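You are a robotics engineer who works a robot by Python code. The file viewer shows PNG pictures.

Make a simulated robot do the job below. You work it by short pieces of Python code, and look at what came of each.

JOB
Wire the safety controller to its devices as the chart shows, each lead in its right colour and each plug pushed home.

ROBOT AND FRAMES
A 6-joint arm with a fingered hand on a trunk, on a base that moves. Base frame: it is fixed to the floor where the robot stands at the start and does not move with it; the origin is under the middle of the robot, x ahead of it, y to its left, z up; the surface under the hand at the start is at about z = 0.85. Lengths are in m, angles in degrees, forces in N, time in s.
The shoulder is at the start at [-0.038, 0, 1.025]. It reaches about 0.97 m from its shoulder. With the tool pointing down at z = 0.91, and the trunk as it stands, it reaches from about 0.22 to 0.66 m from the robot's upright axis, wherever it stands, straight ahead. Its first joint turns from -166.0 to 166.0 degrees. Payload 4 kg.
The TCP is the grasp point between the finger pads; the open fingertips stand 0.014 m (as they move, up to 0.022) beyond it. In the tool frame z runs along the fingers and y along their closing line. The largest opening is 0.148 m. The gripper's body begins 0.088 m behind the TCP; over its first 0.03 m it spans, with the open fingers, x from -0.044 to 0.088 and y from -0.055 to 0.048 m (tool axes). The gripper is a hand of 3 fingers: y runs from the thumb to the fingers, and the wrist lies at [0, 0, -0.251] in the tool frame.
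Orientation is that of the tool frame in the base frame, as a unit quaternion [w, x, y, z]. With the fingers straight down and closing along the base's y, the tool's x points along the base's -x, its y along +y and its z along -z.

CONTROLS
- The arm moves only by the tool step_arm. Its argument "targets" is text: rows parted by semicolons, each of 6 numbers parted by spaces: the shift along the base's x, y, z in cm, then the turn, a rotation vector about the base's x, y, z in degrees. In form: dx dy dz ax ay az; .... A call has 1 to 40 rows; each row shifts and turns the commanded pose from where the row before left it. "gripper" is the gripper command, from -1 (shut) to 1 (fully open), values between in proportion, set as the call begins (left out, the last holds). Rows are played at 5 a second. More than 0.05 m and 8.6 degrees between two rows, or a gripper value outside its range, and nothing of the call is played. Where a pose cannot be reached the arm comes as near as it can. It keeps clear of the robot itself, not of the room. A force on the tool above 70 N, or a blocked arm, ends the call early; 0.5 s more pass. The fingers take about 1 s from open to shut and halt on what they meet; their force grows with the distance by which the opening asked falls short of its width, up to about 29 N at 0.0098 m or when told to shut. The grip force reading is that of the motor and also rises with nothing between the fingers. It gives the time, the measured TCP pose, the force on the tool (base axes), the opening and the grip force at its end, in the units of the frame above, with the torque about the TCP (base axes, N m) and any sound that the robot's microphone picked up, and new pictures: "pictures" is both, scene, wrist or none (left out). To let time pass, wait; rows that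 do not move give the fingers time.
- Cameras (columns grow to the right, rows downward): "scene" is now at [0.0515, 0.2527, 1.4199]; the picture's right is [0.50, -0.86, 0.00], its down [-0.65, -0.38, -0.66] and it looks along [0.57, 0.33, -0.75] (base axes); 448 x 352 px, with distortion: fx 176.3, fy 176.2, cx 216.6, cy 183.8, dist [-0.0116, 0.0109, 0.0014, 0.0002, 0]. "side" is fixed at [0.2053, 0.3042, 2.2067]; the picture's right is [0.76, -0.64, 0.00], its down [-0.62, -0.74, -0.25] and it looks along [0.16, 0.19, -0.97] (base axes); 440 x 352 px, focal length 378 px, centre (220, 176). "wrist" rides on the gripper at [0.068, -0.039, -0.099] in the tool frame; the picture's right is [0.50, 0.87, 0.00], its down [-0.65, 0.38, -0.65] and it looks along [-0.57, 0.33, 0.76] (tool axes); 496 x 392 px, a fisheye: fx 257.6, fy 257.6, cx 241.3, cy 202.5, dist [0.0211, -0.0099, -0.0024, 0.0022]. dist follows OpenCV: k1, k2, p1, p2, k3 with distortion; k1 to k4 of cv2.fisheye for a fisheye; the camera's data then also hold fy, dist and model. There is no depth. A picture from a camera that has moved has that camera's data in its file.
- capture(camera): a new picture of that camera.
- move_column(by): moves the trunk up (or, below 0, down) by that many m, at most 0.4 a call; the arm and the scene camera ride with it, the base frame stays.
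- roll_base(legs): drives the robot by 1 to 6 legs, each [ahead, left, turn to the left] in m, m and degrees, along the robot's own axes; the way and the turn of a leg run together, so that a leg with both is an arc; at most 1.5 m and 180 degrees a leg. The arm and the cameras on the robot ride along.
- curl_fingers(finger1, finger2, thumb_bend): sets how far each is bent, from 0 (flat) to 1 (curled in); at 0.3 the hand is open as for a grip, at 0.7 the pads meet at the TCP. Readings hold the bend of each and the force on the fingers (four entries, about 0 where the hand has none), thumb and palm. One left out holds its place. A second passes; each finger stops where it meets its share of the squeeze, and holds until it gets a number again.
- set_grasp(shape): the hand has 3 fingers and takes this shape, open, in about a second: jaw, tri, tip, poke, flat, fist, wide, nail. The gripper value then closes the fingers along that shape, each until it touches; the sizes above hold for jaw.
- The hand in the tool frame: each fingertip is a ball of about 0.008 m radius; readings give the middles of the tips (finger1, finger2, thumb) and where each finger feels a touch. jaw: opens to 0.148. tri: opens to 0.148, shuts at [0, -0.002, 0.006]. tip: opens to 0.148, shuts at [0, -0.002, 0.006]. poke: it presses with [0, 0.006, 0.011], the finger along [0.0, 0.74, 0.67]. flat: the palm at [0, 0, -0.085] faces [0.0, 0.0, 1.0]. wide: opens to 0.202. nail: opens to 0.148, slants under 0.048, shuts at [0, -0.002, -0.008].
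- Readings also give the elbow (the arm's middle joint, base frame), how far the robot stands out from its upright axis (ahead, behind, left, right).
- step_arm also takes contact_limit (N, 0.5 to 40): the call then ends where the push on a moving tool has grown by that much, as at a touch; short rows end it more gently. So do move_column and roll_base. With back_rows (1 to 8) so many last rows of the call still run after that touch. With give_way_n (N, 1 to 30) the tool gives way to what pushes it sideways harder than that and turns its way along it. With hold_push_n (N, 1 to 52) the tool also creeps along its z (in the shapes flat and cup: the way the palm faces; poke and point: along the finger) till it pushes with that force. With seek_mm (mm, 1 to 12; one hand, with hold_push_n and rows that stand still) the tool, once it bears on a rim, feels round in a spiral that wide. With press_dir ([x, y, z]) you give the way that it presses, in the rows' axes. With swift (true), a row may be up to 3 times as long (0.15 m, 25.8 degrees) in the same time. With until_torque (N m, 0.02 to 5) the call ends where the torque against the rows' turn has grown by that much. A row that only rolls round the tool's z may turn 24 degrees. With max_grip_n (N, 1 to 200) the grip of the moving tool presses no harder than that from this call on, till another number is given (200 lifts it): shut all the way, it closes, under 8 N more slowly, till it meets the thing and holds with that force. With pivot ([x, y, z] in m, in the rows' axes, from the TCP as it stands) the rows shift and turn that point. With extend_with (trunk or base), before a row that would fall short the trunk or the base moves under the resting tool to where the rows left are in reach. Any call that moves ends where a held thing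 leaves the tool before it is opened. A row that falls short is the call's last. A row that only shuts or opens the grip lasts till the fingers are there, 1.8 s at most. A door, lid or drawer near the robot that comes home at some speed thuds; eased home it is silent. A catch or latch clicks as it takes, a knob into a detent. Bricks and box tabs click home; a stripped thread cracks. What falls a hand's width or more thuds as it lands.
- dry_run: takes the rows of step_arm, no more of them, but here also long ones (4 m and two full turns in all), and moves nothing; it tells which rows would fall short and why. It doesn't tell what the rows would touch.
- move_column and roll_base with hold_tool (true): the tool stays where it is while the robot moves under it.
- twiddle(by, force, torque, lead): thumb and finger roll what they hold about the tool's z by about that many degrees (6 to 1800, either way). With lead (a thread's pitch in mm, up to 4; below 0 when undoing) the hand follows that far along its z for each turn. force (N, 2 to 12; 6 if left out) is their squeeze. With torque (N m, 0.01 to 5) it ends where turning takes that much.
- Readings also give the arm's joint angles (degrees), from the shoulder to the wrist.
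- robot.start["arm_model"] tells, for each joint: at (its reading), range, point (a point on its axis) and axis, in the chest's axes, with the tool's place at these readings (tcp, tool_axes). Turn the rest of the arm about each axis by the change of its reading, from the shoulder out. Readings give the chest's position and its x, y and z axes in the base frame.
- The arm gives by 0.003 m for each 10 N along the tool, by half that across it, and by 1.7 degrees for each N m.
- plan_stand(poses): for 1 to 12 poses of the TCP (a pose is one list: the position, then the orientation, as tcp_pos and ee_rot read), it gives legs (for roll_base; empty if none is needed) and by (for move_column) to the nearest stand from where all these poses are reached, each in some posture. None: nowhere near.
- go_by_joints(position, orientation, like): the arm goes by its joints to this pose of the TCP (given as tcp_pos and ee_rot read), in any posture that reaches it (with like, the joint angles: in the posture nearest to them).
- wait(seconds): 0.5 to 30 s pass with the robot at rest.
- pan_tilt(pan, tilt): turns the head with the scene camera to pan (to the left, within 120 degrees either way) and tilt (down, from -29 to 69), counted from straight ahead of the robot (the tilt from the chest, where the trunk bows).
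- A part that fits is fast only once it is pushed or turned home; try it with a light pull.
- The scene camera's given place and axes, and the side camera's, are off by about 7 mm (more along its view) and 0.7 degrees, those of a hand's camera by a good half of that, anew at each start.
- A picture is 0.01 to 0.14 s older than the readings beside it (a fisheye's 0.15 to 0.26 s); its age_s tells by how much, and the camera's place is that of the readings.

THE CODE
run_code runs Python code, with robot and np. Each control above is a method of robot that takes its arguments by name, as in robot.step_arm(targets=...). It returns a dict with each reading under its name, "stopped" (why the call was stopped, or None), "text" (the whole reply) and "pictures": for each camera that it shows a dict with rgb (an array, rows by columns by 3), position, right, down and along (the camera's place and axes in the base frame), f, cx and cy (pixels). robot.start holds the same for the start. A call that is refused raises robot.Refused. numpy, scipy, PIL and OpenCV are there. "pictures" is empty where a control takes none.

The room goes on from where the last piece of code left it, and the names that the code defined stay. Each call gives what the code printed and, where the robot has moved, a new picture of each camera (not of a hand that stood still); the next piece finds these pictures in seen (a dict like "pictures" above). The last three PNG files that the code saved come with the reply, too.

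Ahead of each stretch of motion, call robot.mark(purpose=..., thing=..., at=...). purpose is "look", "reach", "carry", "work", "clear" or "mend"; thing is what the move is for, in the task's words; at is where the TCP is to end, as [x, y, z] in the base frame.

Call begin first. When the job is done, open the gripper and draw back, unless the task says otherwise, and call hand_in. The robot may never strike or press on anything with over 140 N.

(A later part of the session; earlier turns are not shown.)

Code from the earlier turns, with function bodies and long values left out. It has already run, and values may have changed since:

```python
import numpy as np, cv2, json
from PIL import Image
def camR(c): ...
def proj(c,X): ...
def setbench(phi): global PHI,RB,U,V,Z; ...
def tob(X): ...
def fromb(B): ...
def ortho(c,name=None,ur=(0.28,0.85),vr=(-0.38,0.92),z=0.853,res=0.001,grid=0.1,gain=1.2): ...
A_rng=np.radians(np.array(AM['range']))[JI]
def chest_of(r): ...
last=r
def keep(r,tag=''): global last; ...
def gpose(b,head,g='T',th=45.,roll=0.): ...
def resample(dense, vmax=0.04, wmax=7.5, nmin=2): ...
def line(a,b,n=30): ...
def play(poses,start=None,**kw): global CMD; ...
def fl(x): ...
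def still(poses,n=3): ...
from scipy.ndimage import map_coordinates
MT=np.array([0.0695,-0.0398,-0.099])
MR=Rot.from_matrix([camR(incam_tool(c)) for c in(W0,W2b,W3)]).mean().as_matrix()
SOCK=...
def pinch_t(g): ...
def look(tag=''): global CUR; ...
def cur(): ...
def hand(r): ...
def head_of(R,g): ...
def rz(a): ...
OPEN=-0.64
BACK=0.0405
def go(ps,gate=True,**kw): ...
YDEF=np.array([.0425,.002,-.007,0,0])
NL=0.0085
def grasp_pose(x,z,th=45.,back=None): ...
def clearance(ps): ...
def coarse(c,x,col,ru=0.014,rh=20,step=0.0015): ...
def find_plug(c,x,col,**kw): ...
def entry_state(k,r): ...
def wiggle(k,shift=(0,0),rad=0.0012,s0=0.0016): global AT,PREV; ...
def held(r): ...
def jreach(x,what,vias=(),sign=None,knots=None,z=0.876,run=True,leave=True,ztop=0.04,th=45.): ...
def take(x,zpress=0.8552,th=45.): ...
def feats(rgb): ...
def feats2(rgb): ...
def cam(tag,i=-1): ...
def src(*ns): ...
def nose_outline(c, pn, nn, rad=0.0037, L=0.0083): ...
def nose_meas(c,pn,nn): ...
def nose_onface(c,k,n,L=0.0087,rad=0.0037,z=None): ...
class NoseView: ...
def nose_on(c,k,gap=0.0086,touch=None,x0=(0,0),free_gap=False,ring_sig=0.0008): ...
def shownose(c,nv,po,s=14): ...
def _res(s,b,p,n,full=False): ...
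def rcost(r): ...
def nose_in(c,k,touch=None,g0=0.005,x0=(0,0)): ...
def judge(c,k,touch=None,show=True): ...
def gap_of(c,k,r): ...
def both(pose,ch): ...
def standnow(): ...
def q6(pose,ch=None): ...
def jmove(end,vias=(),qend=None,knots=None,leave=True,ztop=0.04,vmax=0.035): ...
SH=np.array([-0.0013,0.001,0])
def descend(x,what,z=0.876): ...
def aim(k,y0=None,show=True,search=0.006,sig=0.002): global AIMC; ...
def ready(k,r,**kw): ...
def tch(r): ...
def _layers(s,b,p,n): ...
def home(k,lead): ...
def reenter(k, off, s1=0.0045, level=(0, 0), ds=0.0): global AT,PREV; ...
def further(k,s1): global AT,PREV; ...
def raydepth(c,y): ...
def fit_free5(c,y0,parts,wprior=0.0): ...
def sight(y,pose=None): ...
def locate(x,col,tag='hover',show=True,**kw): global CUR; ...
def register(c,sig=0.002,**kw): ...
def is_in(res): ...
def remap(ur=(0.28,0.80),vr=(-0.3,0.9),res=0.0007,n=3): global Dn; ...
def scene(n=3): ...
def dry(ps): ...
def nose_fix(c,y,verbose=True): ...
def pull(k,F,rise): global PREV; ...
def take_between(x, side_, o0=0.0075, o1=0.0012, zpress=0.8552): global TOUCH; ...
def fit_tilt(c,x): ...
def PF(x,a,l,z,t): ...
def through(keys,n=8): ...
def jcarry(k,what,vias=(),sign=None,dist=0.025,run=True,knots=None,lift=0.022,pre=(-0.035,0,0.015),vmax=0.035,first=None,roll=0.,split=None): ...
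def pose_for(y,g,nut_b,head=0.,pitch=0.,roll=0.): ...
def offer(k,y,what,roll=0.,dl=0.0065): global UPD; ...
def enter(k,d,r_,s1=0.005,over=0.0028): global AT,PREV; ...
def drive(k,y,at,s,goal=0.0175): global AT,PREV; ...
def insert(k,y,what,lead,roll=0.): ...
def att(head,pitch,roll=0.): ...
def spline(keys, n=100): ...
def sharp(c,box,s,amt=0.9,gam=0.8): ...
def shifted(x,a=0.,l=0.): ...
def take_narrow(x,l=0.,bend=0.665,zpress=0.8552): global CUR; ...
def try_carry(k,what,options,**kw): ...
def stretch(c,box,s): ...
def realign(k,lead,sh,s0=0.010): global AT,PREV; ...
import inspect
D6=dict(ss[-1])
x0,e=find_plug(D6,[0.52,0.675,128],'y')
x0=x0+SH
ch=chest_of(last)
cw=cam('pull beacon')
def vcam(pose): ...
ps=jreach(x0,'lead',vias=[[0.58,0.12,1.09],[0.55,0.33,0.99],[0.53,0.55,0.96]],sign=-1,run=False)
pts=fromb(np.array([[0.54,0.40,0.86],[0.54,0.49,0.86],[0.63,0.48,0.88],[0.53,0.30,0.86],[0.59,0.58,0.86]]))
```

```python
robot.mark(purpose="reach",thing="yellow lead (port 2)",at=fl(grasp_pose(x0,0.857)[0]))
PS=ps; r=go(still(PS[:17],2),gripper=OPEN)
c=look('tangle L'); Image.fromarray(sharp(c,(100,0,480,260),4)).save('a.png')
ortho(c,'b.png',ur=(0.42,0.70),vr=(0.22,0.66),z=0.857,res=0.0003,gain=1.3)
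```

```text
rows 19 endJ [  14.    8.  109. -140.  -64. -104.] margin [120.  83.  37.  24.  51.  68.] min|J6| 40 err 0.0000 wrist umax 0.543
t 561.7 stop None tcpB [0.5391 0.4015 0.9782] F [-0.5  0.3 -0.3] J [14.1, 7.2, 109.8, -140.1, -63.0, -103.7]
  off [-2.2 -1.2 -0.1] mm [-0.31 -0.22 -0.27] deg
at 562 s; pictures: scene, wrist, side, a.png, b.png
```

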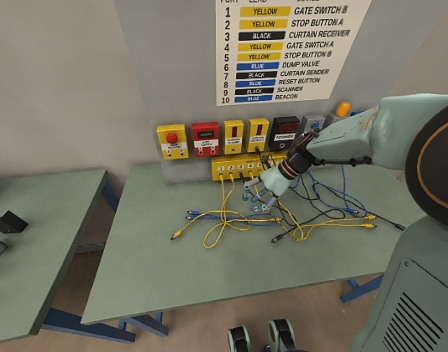

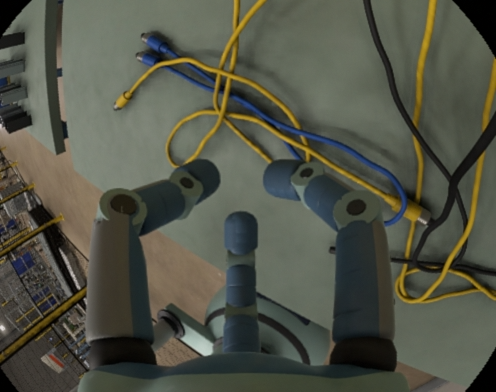

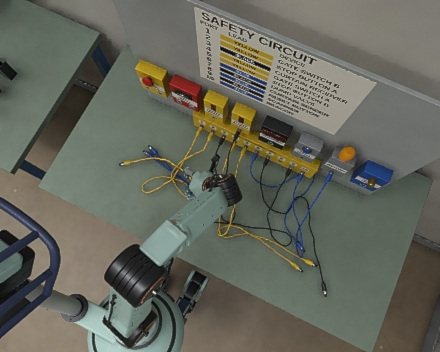

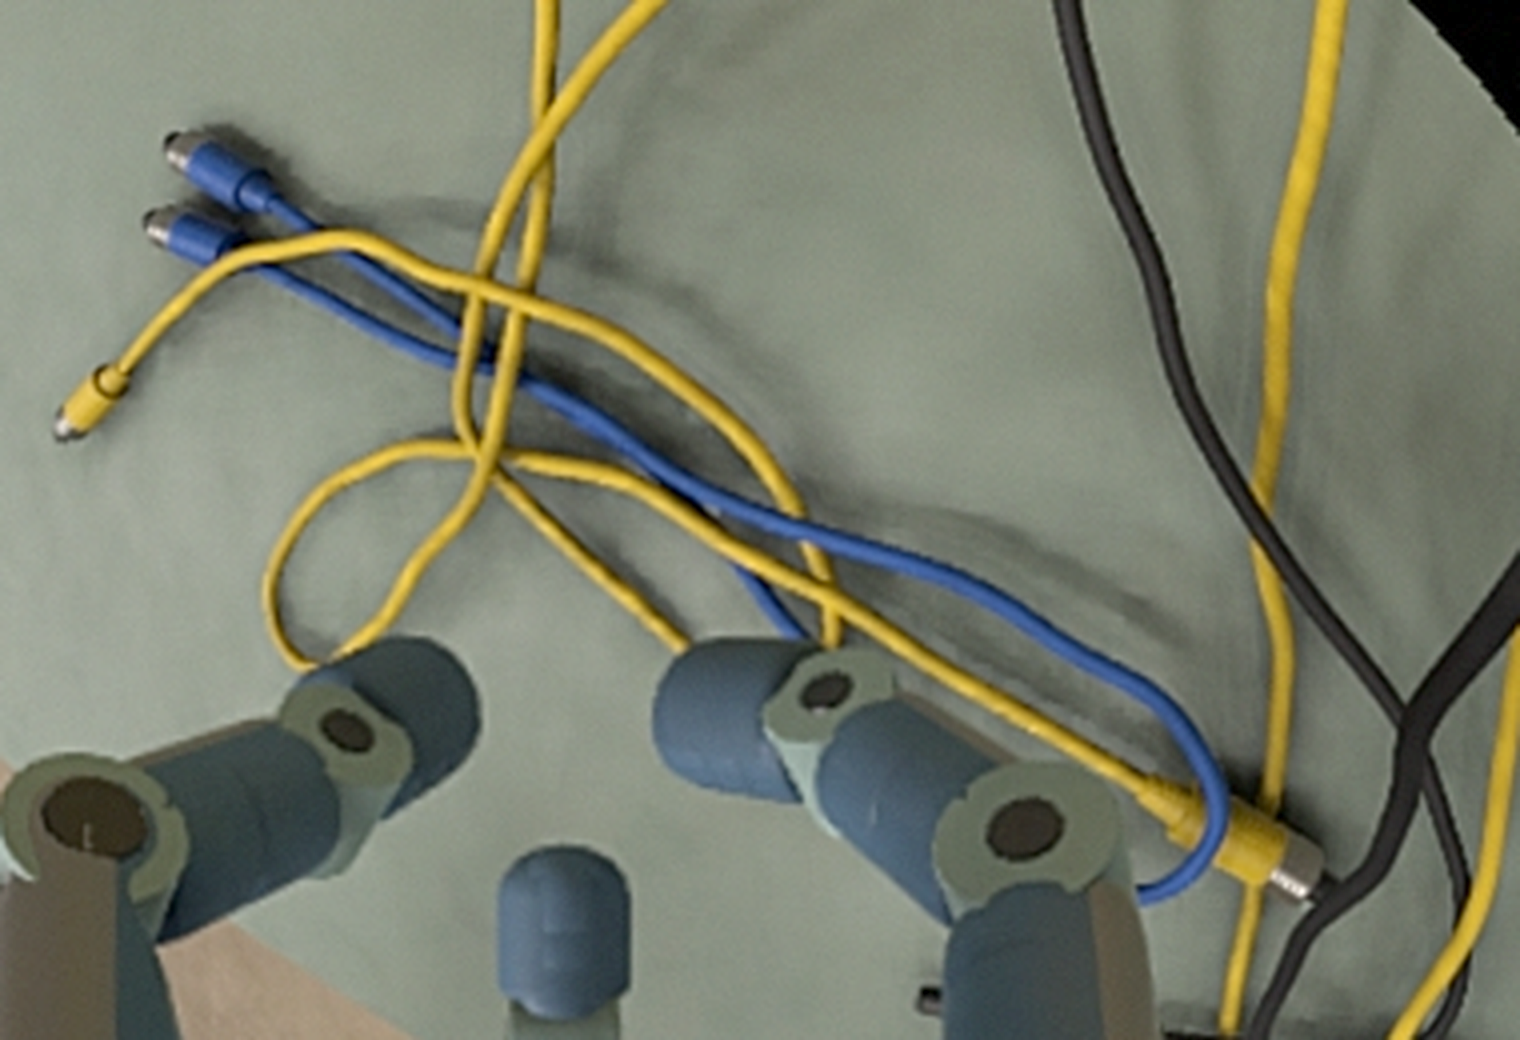

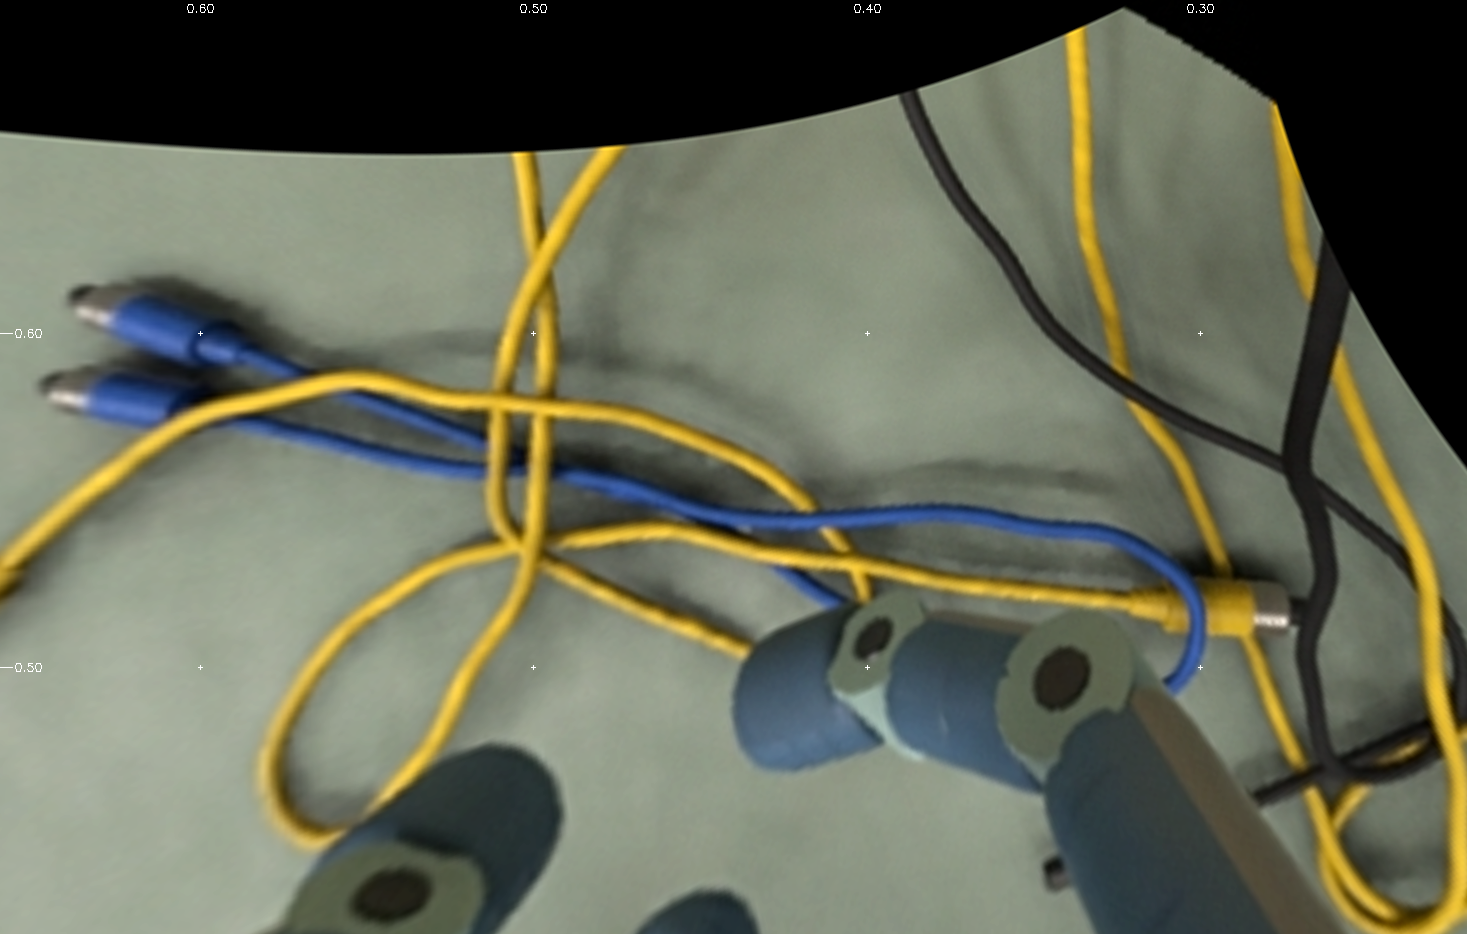

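```python
cs=[look('tangle L') for i in range(4)]; c=dict(cs[-1]); c['rgb']=np.mean([a['rgb'] for a in cs],0).round().astype(np.uint8)
Image.fromarray(sharp(c,(195,75,255,135),16)).save('a.png'); Image.fromarray(sharp(c,(250,95,330,170),12)).save('b.png')
```

```text
at 562 s; pictures: a.png, b.png
```

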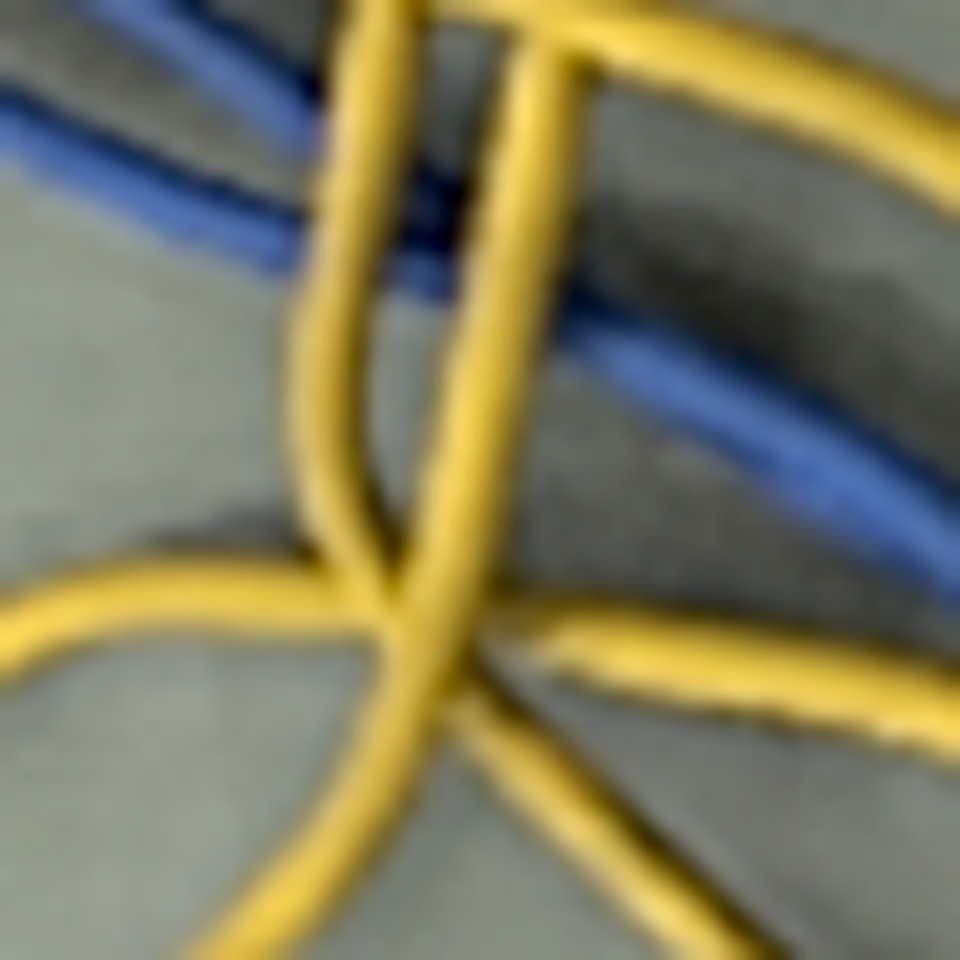

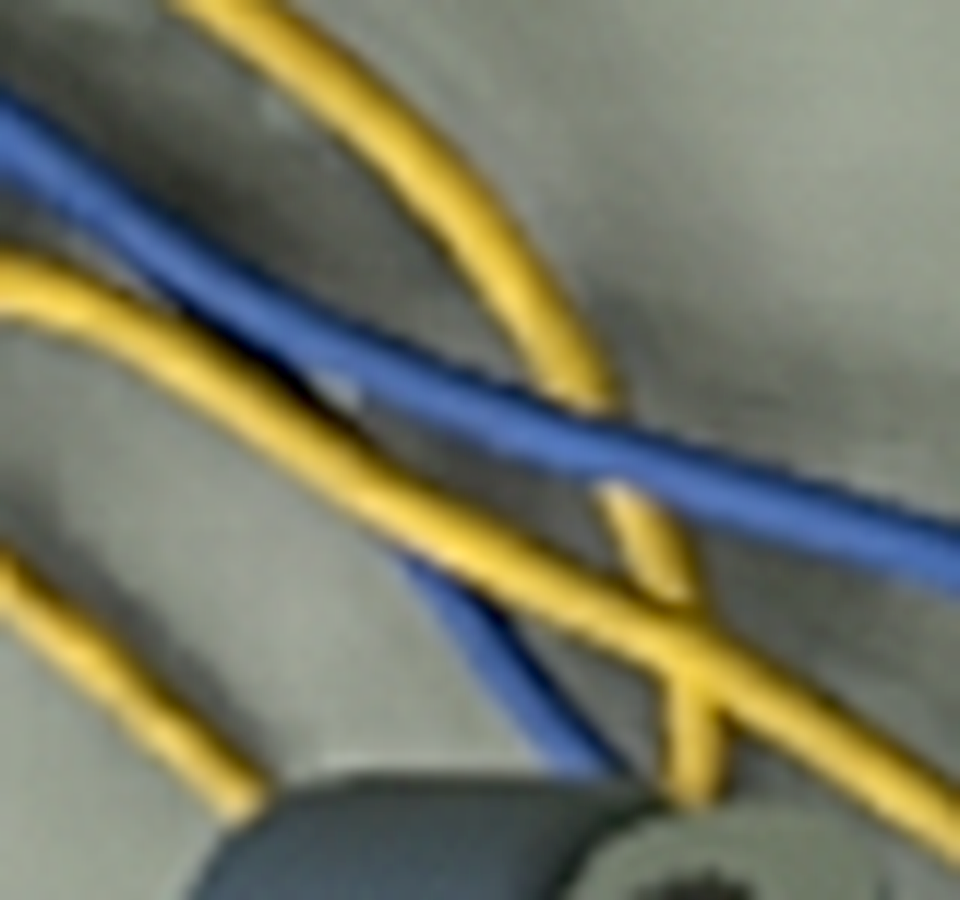

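```python
CT=c
def blue(im):
    a=im.astype(float); return (a[...,2]-0.5*(a[...,0]+a[...,1]))/(a.sum(-1)/3+20)
def score_line(cam_,f,B):
    uv=proj(cam_,fromb(B)); return map_coordinates(f,[uv[:,1],uv[:,0]],order=1)
from scipy.ndimage import map_coordinates
def ridge(cam_,f,v,z,ur):
    us=np.arange(ur[0],ur[1],0.0002); s=np.mean([score_line(cam_,f,np.c_[us,np.full(len(us),v+dv),np.full(len(us),z)]) for dv in(-.004,-.002,0,.002,.004)],0)
    w=np.clip(s-(s.min()+0.6*(s.max()-s.min())),0,None); return (us*w).sum()/w.sum()
fw,fs=blue(CT['rgb']),blue(D6['rgb'])
print('cams',tob(CT['position']),tob(D6['position']))
for v in np.arange(0.325,0.40,0.01):
    zs=np.array([0.86,0.89]); a=[ridge(CT,fw,v,z,(0.53,0.58)) for z in zs]; b=[ridge(D6,fs,v,z,(0.533,0.58))+SH[0] for z in zs]
    d=np.subtract(a,b); t=-d[0]/(d[1]-d[0]); print(round(v,3),'u %.4f z %.4f'%(a[0]+t*(a[1]-a[0]),0.86+0.03*t))
ch=chest_of(last)
for b_,hd in(([0.553,0.36,0.875],90),([0.48,0.25,1.02],90),([0.42,0.25,1.28],90),([0.37,0.25,1.25],90),([0.37,0.1,1.05],90),([0.37,-0.05,0.87],90),([0.37,0.29,0.857],90),([0.37,0.18,0.857],90)):
    print(b_,both(gpose(b_,hd,'T',45.),ch))
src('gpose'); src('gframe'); print(last['fingertips'],BACK)
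```

```text
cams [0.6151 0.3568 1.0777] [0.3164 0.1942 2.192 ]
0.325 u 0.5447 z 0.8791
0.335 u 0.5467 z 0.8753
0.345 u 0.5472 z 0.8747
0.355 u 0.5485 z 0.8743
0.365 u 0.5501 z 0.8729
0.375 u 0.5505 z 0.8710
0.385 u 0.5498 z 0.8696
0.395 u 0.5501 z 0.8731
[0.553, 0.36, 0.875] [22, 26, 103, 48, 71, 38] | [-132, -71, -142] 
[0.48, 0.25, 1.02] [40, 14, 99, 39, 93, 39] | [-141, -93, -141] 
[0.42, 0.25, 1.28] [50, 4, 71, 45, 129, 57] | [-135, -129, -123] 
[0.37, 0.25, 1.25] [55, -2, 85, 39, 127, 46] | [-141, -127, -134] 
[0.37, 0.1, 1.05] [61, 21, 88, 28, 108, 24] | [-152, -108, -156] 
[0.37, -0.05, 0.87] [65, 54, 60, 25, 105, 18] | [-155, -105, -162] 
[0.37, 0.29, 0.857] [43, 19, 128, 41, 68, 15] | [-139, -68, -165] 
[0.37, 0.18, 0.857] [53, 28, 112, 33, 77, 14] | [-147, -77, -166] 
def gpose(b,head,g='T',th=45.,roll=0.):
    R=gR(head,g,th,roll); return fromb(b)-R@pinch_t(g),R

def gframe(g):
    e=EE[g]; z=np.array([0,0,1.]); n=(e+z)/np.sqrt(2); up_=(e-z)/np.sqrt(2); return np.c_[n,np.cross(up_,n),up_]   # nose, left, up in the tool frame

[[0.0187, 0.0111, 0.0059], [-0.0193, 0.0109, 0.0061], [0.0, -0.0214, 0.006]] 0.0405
at 562 s; pictures: none, as the robot has not moved
```

```python
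print([ (th,tob(gpose([0.55,0.35,0.9],90,'T',th)[1][:,2]).round(2)) for th in (30,45,60)])
print(pinch_t('T'))
for th in (30,45,60):
    for b_,hd in(([0.548,0.35,0.875],88),([0.47,0.24,1.02],70),([0.44,0.20,1.13],55),([0.41,0.30,1.27],50),([0.37,0.15,1.05],70),([0.37,-0.02,0.87],80)):
        print(th,b_,both(gpose(b_,hd,'T',th),ch))
```

```text
[(30, array([ 0.  ,  0.5 , -0.87])), (45, array([ 0.  ,  0.71, -0.71])), (60, array([ 0.  ,  0.87, -0.5 ]))]
[0.     0.0092 0.0064]
30 [0.548, 0.35, 0.875] [18, 19, 108, 38, 58, 49] | [-142, -58, -131] 
30 [0.47, 0.24, 1.02] [39, 2, 110, 36, 75, 56] | [-144, -75, -124] 
30 [0.44, 0.2, 1.13] [51, -6, 101, 37, 88, 69] | [-143, -88, -111] 
30 [0.41, 0.3, 1.27] [46, -20, 91, 38, 102, 92] | [-142, -102, -88] 
30 [0.37, 0.15, 1.05] [60, 1, 108, 31, 88, 41] | [-149, -88, -139] 
30 [0.37, -0.02, 0.87] [64, 37, 86, 26, 80, 23] | [-154, -80, -157] 
45 [0.548, 0.35, 0.875] [24, 26, 105, 49, 70, 37] | [-131, -70, -143] 
45 [0.47, 0.24, 1.02] [46, 7, 110, 47, 84, 45] | [-133, -84, -135] 
45 [0.44, 0.2, 1.13] [58, -2, 105, 49, 94, 59] | [-131, -94, -121] 
45 [0.41, 0.3, 1.27] [58, -20, 99, 54, 105, 81] | [-126, -105, -99] 
45 [0.37, 0.15, 1.05] [65, 9, 106, 39, 97, 35] | [-141, -97, -145] 
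45 [0.37, -0.02, 0.87] [66, 47, 74, 31, 96, 22] | [-149, -96, -158] 
60 [0.548, 0.35, 0.875] [28, 34, 101, 56, 82, 30] | [-124, -82, -150] 
60 [0.47, 0.24, 1.02] [50, 15, 110, 55, 94, 37] | [-125, -94, -143] 
60 [0.44, 0.2, 1.13] [62, 3, 108, 59, 101, 51] | [-121, -101, -129] 
60 [0.41, 0.3, 1.27] [65, -18, 108, 66, 110, 73] | [-114, -110, -107] 
60 [0.37, 0.15, 1.05] [67, 17, 104, 44, 107, 30] | [-136, -107, -150] 
60 [0.37, -0.02, 0.87] [68, 57, 62, 36, 112, 23] | [-144, -112, -157]
at 562 s; pictures: none, as the robot has not moved
```

```python
hv=gpose([0.550,0.365,0.897],85,'T',15.)
print(both(hv,ch))
ps=still(resample(line(cur(),hv,20),vmax=0.03,wmax=7),4); clearance(ps)
robot.mark(purpose="mend",thing="blue lead (port 8), drawn out of the tangle by its bight",at=fl(gpose([0.550,0.365,0.871],85,'T',15.)[0]))
r=go(ps); c=look('bight'); Image.fromarray(sharp(c,(100,40,400,300),4)).save('a.png')
fw2=blue(c['rgb']); print(tob(c['position']))
for v in np.arange(0.335,0.40,0.01):
    zs=np.array([0.865,0.88]); a=[ridge(c,fw2,v,z,(0.535,0.565)) for z in zs]; b=[ridge(CT,fw,v,z,(0.53,0.58)) for z in zs]
    d=np.subtract(a,b); t=-d[0]/(d[1]-d[0]); print(round(v,3),'u %.4f z %.4f'%(a[0]+t*(a[1]-a[0]),0.865+0.015*t),np.round(a,4),np.round(b,4))
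```

```text
[8, 13, 109, 22, 51, 72] | [-158, -51, -108] 
  clearance palm, wrist, camera, thumb [0.146 0.15  0.103 0.191] lowest tcp 0.906
rows 9 endJ [   8.   13.  109. -158.  -51. -108.] margin [151.  92.  37.   6.  53.  64.] min|J6| 51 err 0.0000 wrist umax 0.545
t 563.6 stop None tcpB [0.5513 0.3722 0.9054] F [-0.1  0.  -0.9] J [8.3, 13.0, 108.7, -158.1, -50.7, -108.2]
  off [ 0.6 -0.  -0.2] mm [ 0.15 -0.1   0.26] deg
[0.6266 0.381  1.0168]
0.335 u 0.5428 z 0.8631 [0.5442 0.5551] [0.5434 0.5481]
0.345 u 0.5400 z 0.8524 [0.5469 0.5551] [0.5441 0.5489]
0.355 u 1.7900 z 4.7398 [0.5508 0.5556] [0.5455 0.5503]
0.365 u 0.5430 z 0.8507 [0.5498 0.5571] [0.5475 0.5523]
0.375 u 0.5457 z 0.8560 [0.5502 0.5577] [0.5485 0.5533]
0.385 u 0.5461 z 0.8574 [0.55   0.5575] [0.5484 0.553 ]
0.395 u 0.5448 z 0.8557 [0.5495 0.5571] [0.5476 0.5521]
at 564 s; pictures: scene, wrist, side, a.png
```

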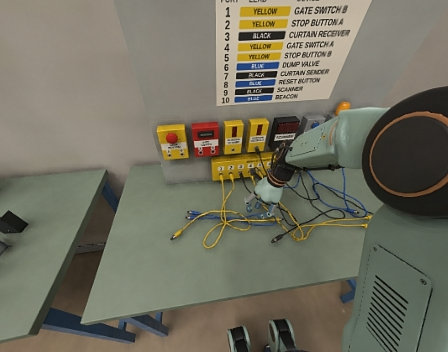

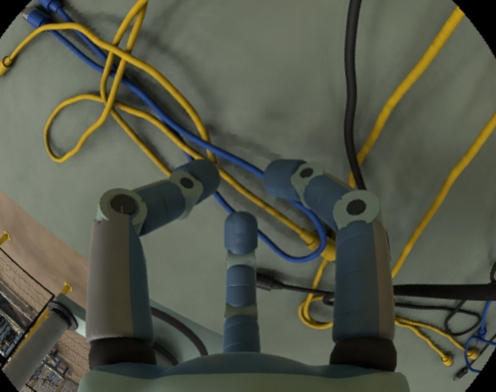

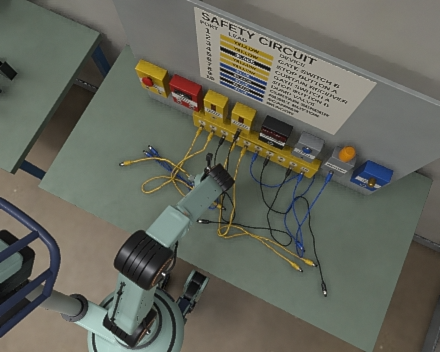

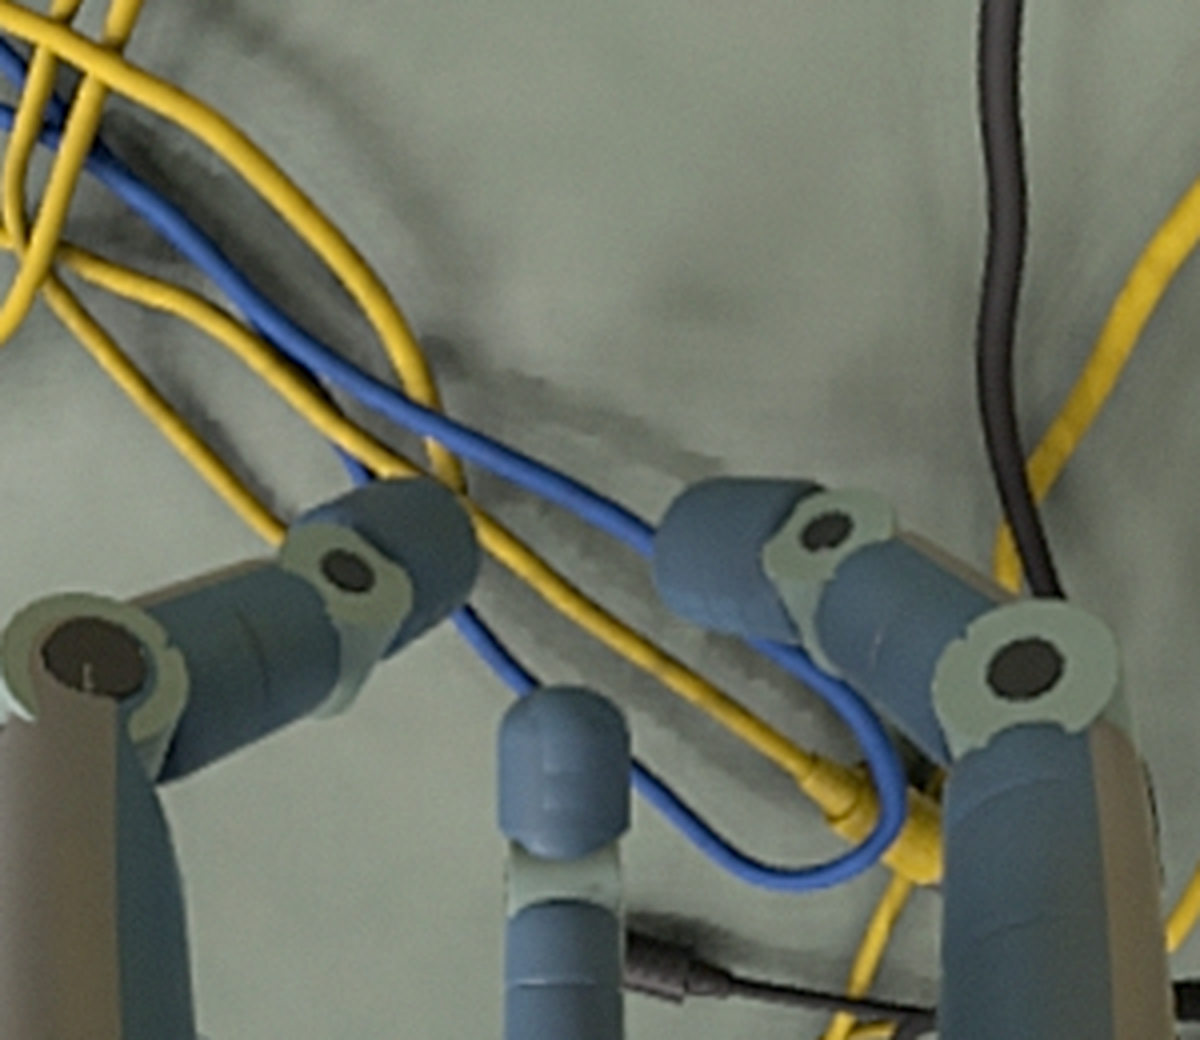

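```python
end=gpose([0.5575,0.368,0.8665],85,'T',15.)
p,R=cur(); ps=[((end[0]+(p-end[0])*a)*[1,1,0]+Z*(end[0][2]+(p[2]-end[0][2])*b),end[1]) for a,b in((.4,.85),(0,.6),(0,.35),(0,.12),(0,0),(0,0),(0,0))]
r=play(ps); print(r['finger forces'])
c=look('bight low'); Image.fromarray(sharp(c,(140,80,370,280),5)).save('a.png')
```

```text
t 565.1 stop None tcpB [0.5584 0.3751 0.8736] F [-0.8 -0.2 -1. ] J [7.5, 16.6, 109.0, -157.5, -46.7, -108.5]
  off [ 0.3 -0.1 -1.5] mm [-0.33 -0.03 -0.23] deg
[0.0, 0.0, 0.0, 0.0, 0.0, 0.1]
at 565 s; pictures: scene, wrist, side, a.png
```

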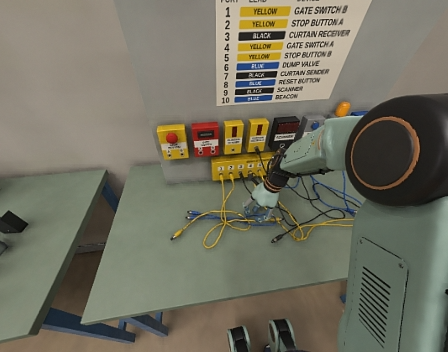

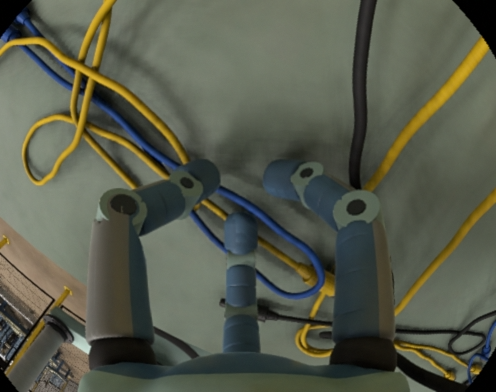

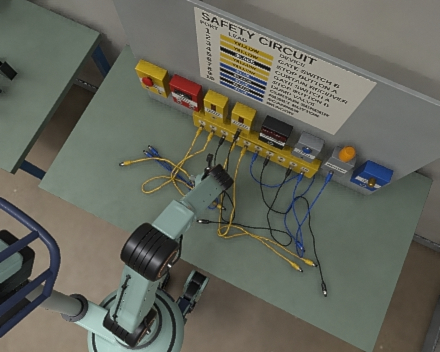

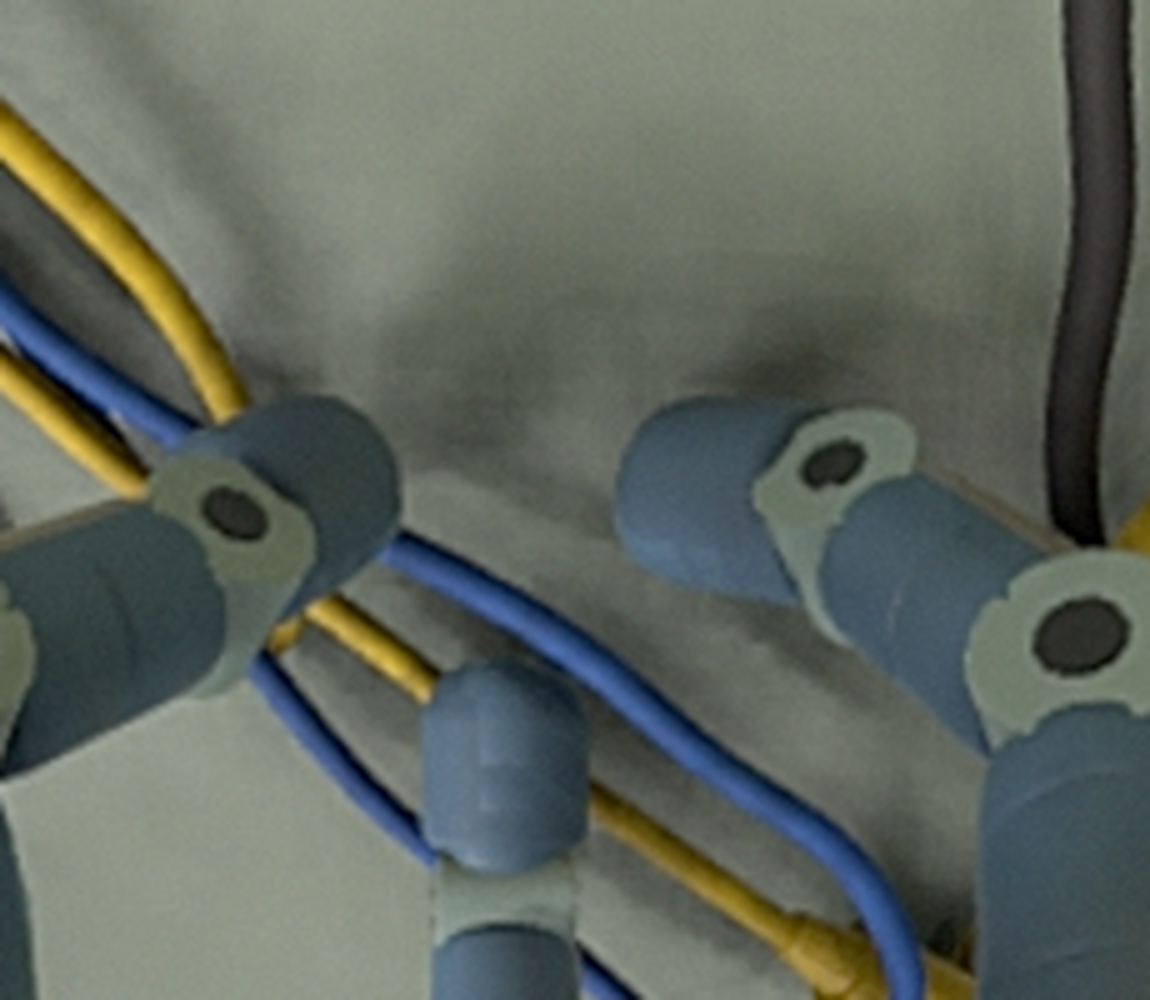

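```python
cl=c
fw3=blue(cl['rgb'])
for v in np.arange(0.335,0.385,0.01):
    zs=np.array([0.865,0.872]); a=[ridge(cl,fw3,v,z,(0.546,0.560)) for z in zs]; print(round(v,3),np.round(a,4))
print([tob(cl['tcp']+cl['R']@t).round(4) for t in np.array(last['fingertips'])])
r=keep(robot.curl_fingers(finger1=0.76,finger2=0.76)); hand(r)
c=look('bight pinched'); Image.fromarray(sharp(c,(140,80,370,280),5)).save('a.png')
```

```text
0.335 [0.5461 0.5487]
0.345 [0.5467 0.55  ]
0.355 [0.548  0.5524]
0.365 [0.5497 0.5543]
0.375 [0.5506 0.5554]
[array([0.5741, 0.3628, 0.8656]), array([0.5363, 0.3665, 0.8654]), array([0.5583, 0.3959, 0.8738])]
open 0.0118 grip 0.1 bend [0.71, 0.71, 0.62] ff [0.0, 0.0, 0.1, 0.0, 0.0, 0.1] tips [[0.0096, 0.0025, 0.0033], [-0.008, 0.0014, 0.0031], [0.0, -0.0242, 0.0076]] touch None tq [0.02, 0.01, 0.03]
at 567 s; pictures: scene, wrist, side, a.png
```

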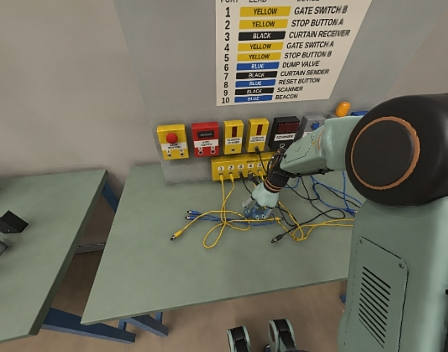

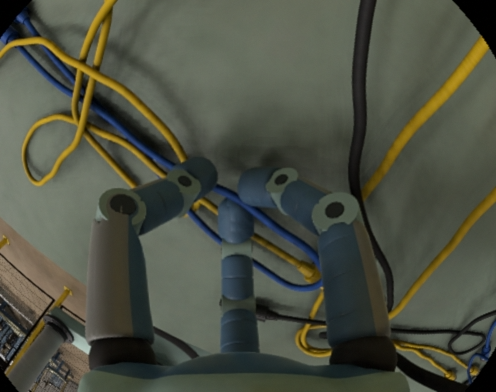

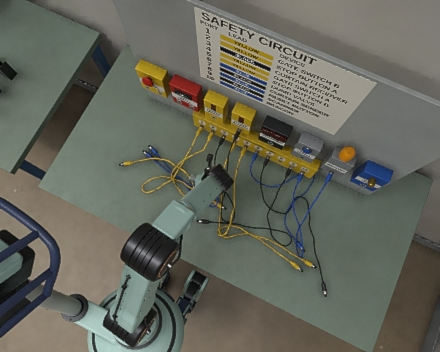

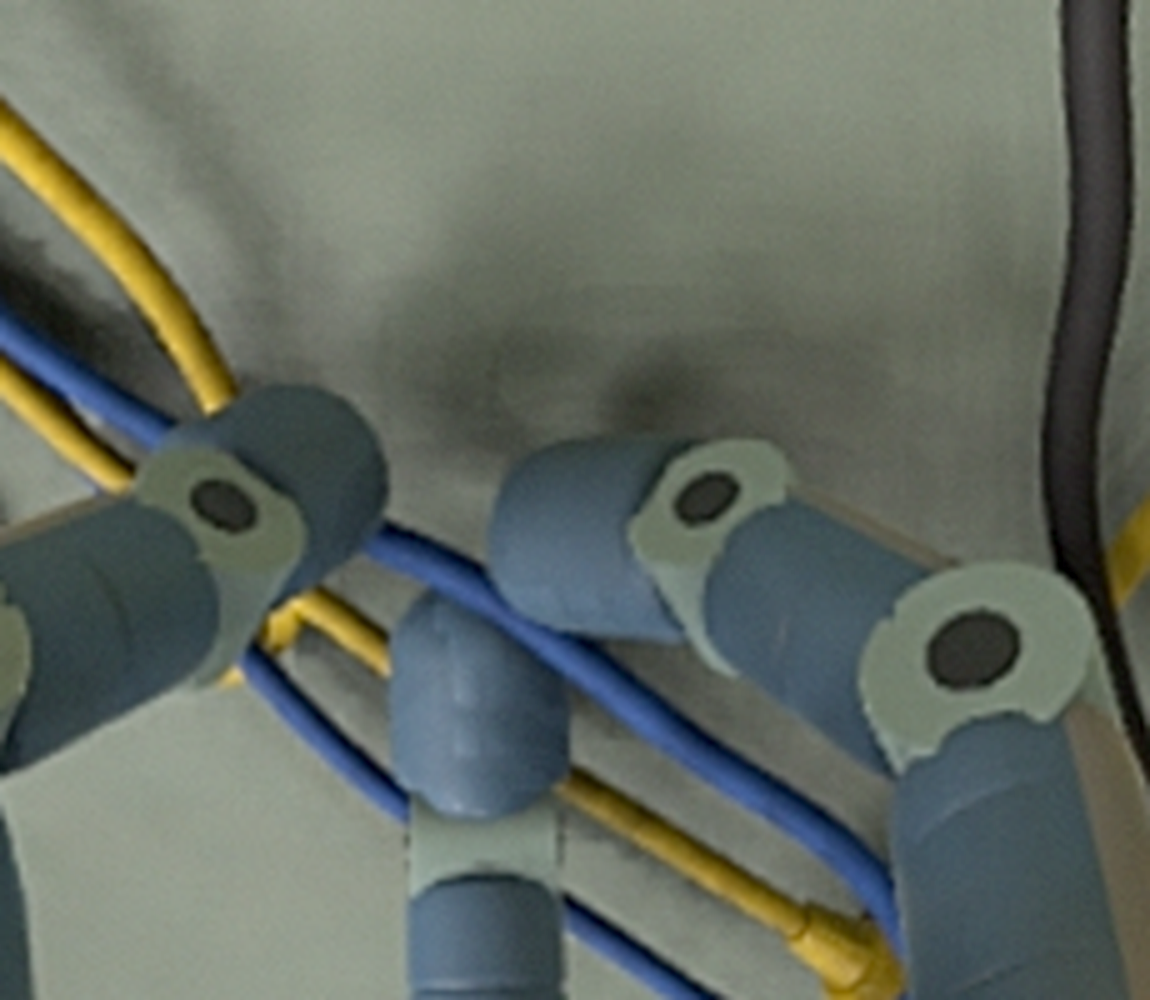

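```python
robot.mark(purpose="mend",thing="blue lead (port 8), drawn out of the tangle by its bight",at=fl(gpose([0.44,0.20,1.13],55,'T',25.)[0]))
K=lambda b,hd,th:(lambda g:(tob(g[0]),g[1]))(gpose(b,hd,'T',th))
p,R=cur(); keys=[(tob(p),R),K([0.553,0.362,0.895],85,17),K([0.535,0.335,0.93],84,22)]
ps=still(resample(spline(keys),vmax=0.02,wmax=5),2); r=go(ps); hand(r)
c=look('bight up'); Image.fromarray(sharp(c,(0,0,496,392),3)).save('a.png')
```

```text
rows 8 endJ [  17.   10.  109. -151.  -59. -118.] margin [147.  94.  38.   7.  56.  54.] min|J6| 48 err 0.0000 wrist umax 0.550
t 569.0 stop None tcpB [0.5384 0.3414 0.9395] F [-0.  -0.3 -0.8] J [16.6, 10.7, 108.2, -150.7, -59.1, -117.7]
  off [2.7 0.3 0.1] mm [ 0.17  0.36 -0.12] deg
open 0.0099 grip 0.1 bend [0.71, 0.71, 0.63] ff [0.0, 0.1, 0.1, 0.0, 0.0, 0.0] tips [[0.0097, 0.001, 0.0029], [-0.0082, 0.0004, 0.0027], [0.0001, -0.0216, 0.0054]] touch None tq [0.0, -0.01, -0.03]
at 569 s; pictures: scene, wrist, side, a.png
```

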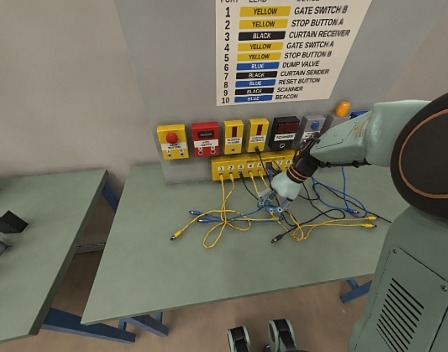

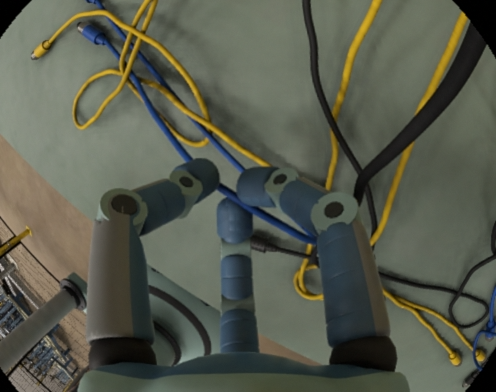

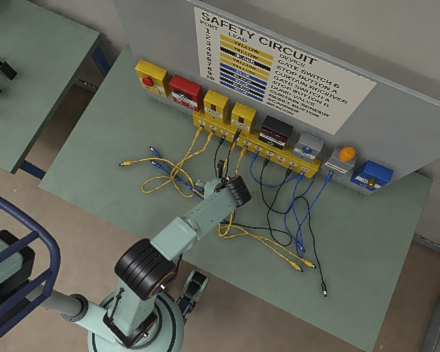

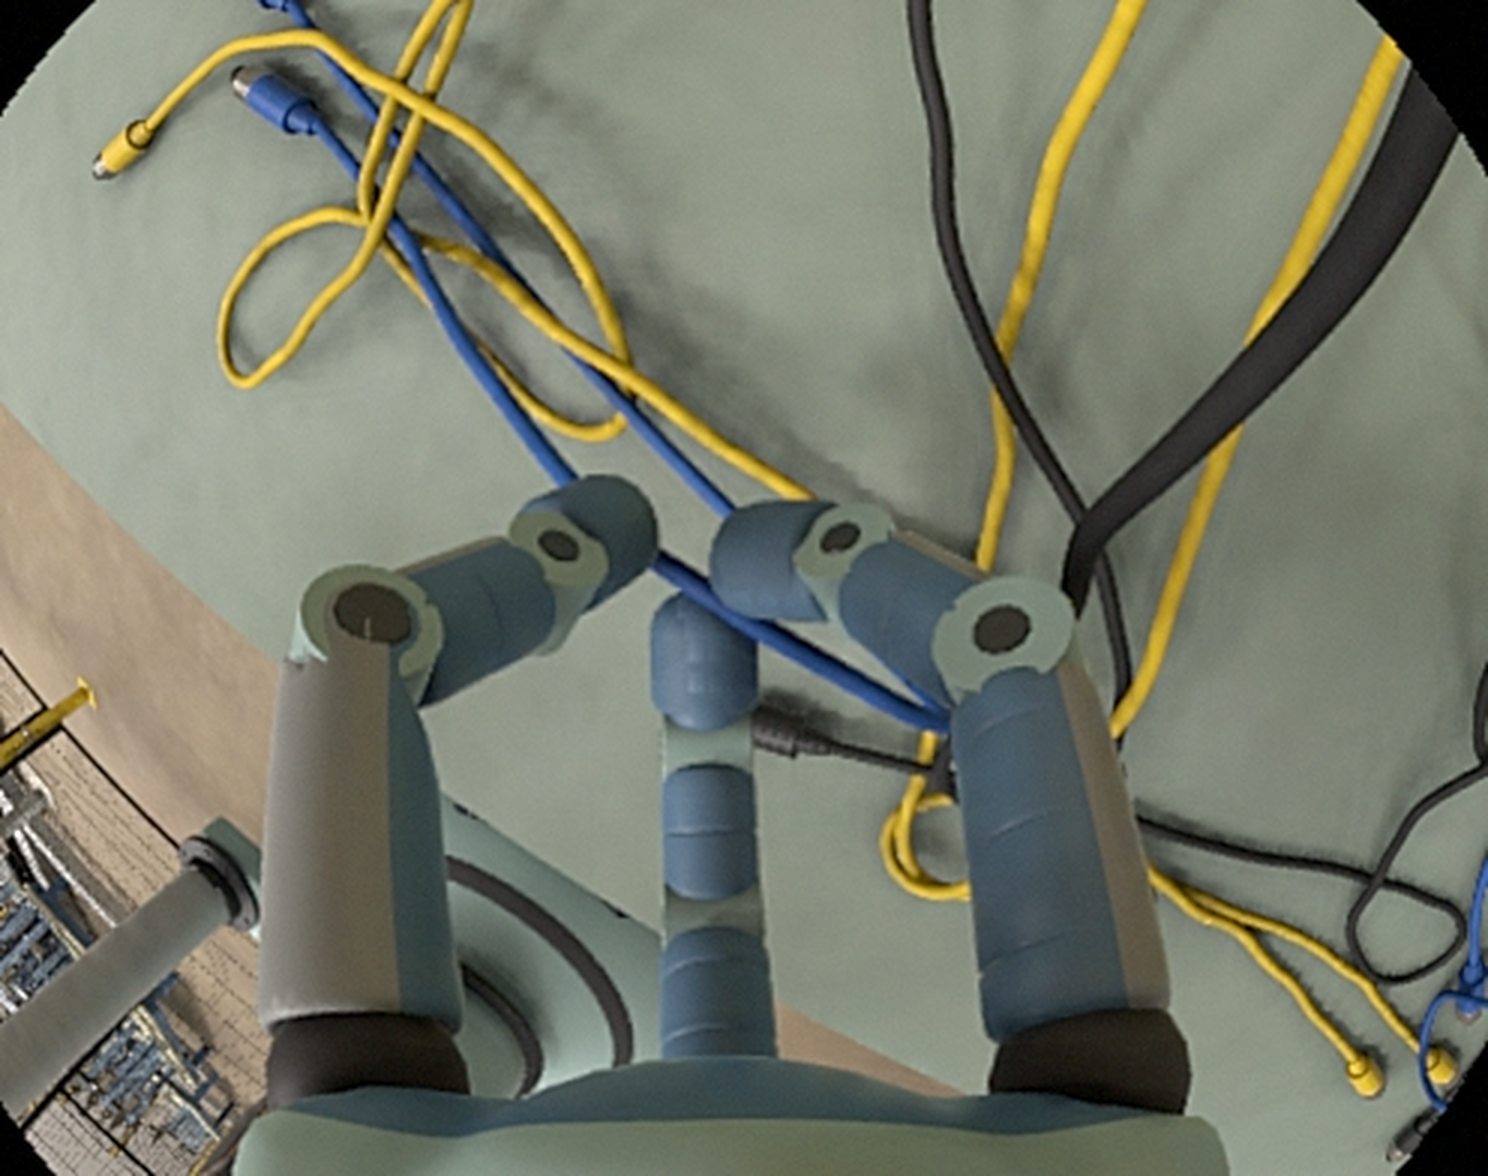

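```python
p,R=cur(); keys=[(tob(p),R),K([0.50,0.285,0.975],78,25),K([0.465,0.235,1.03],70,27)]
ps=still(resample(spline(keys),vmax=0.02,wmax=5),2); r=go(ps); hand(r)
c=look('bight up2'); Image.fromarray(sharp(c,(0,0,496,392),3)).save('a.png')
```

```text
rows 12 endJ [  39.   -0.  109. -147.  -75. -121.] margin [125.  84.  37.  14.  40.  50.] min|J6| 60 err 0.0000 wrist umax 0.523
t 571.5 stop None tcpB [0.469  0.2397 1.0398] F [ 0.2 -0.4 -0.3] J [38.6, 0.3, 108.3, -146.8, -75.4, -121.2]
  off [ 2.2 -0.2 -0.1] mm [0.11 0.   0.13] deg
open 0.0092 grip 0.1 bend [0.71, 0.71, 0.63] ff [0.0, 0.0, 0.0, 0.0, 0.1, 0.0] tips [[0.0097, 0.001, 0.0029], [-0.0082, 0.0004, 0.0027], [0.0001, -0.0216, 0.0054]] touch None tq [0.04, -0.03, 0.02]
at 572 s; pictures: scene, wrist, side, a.png
```

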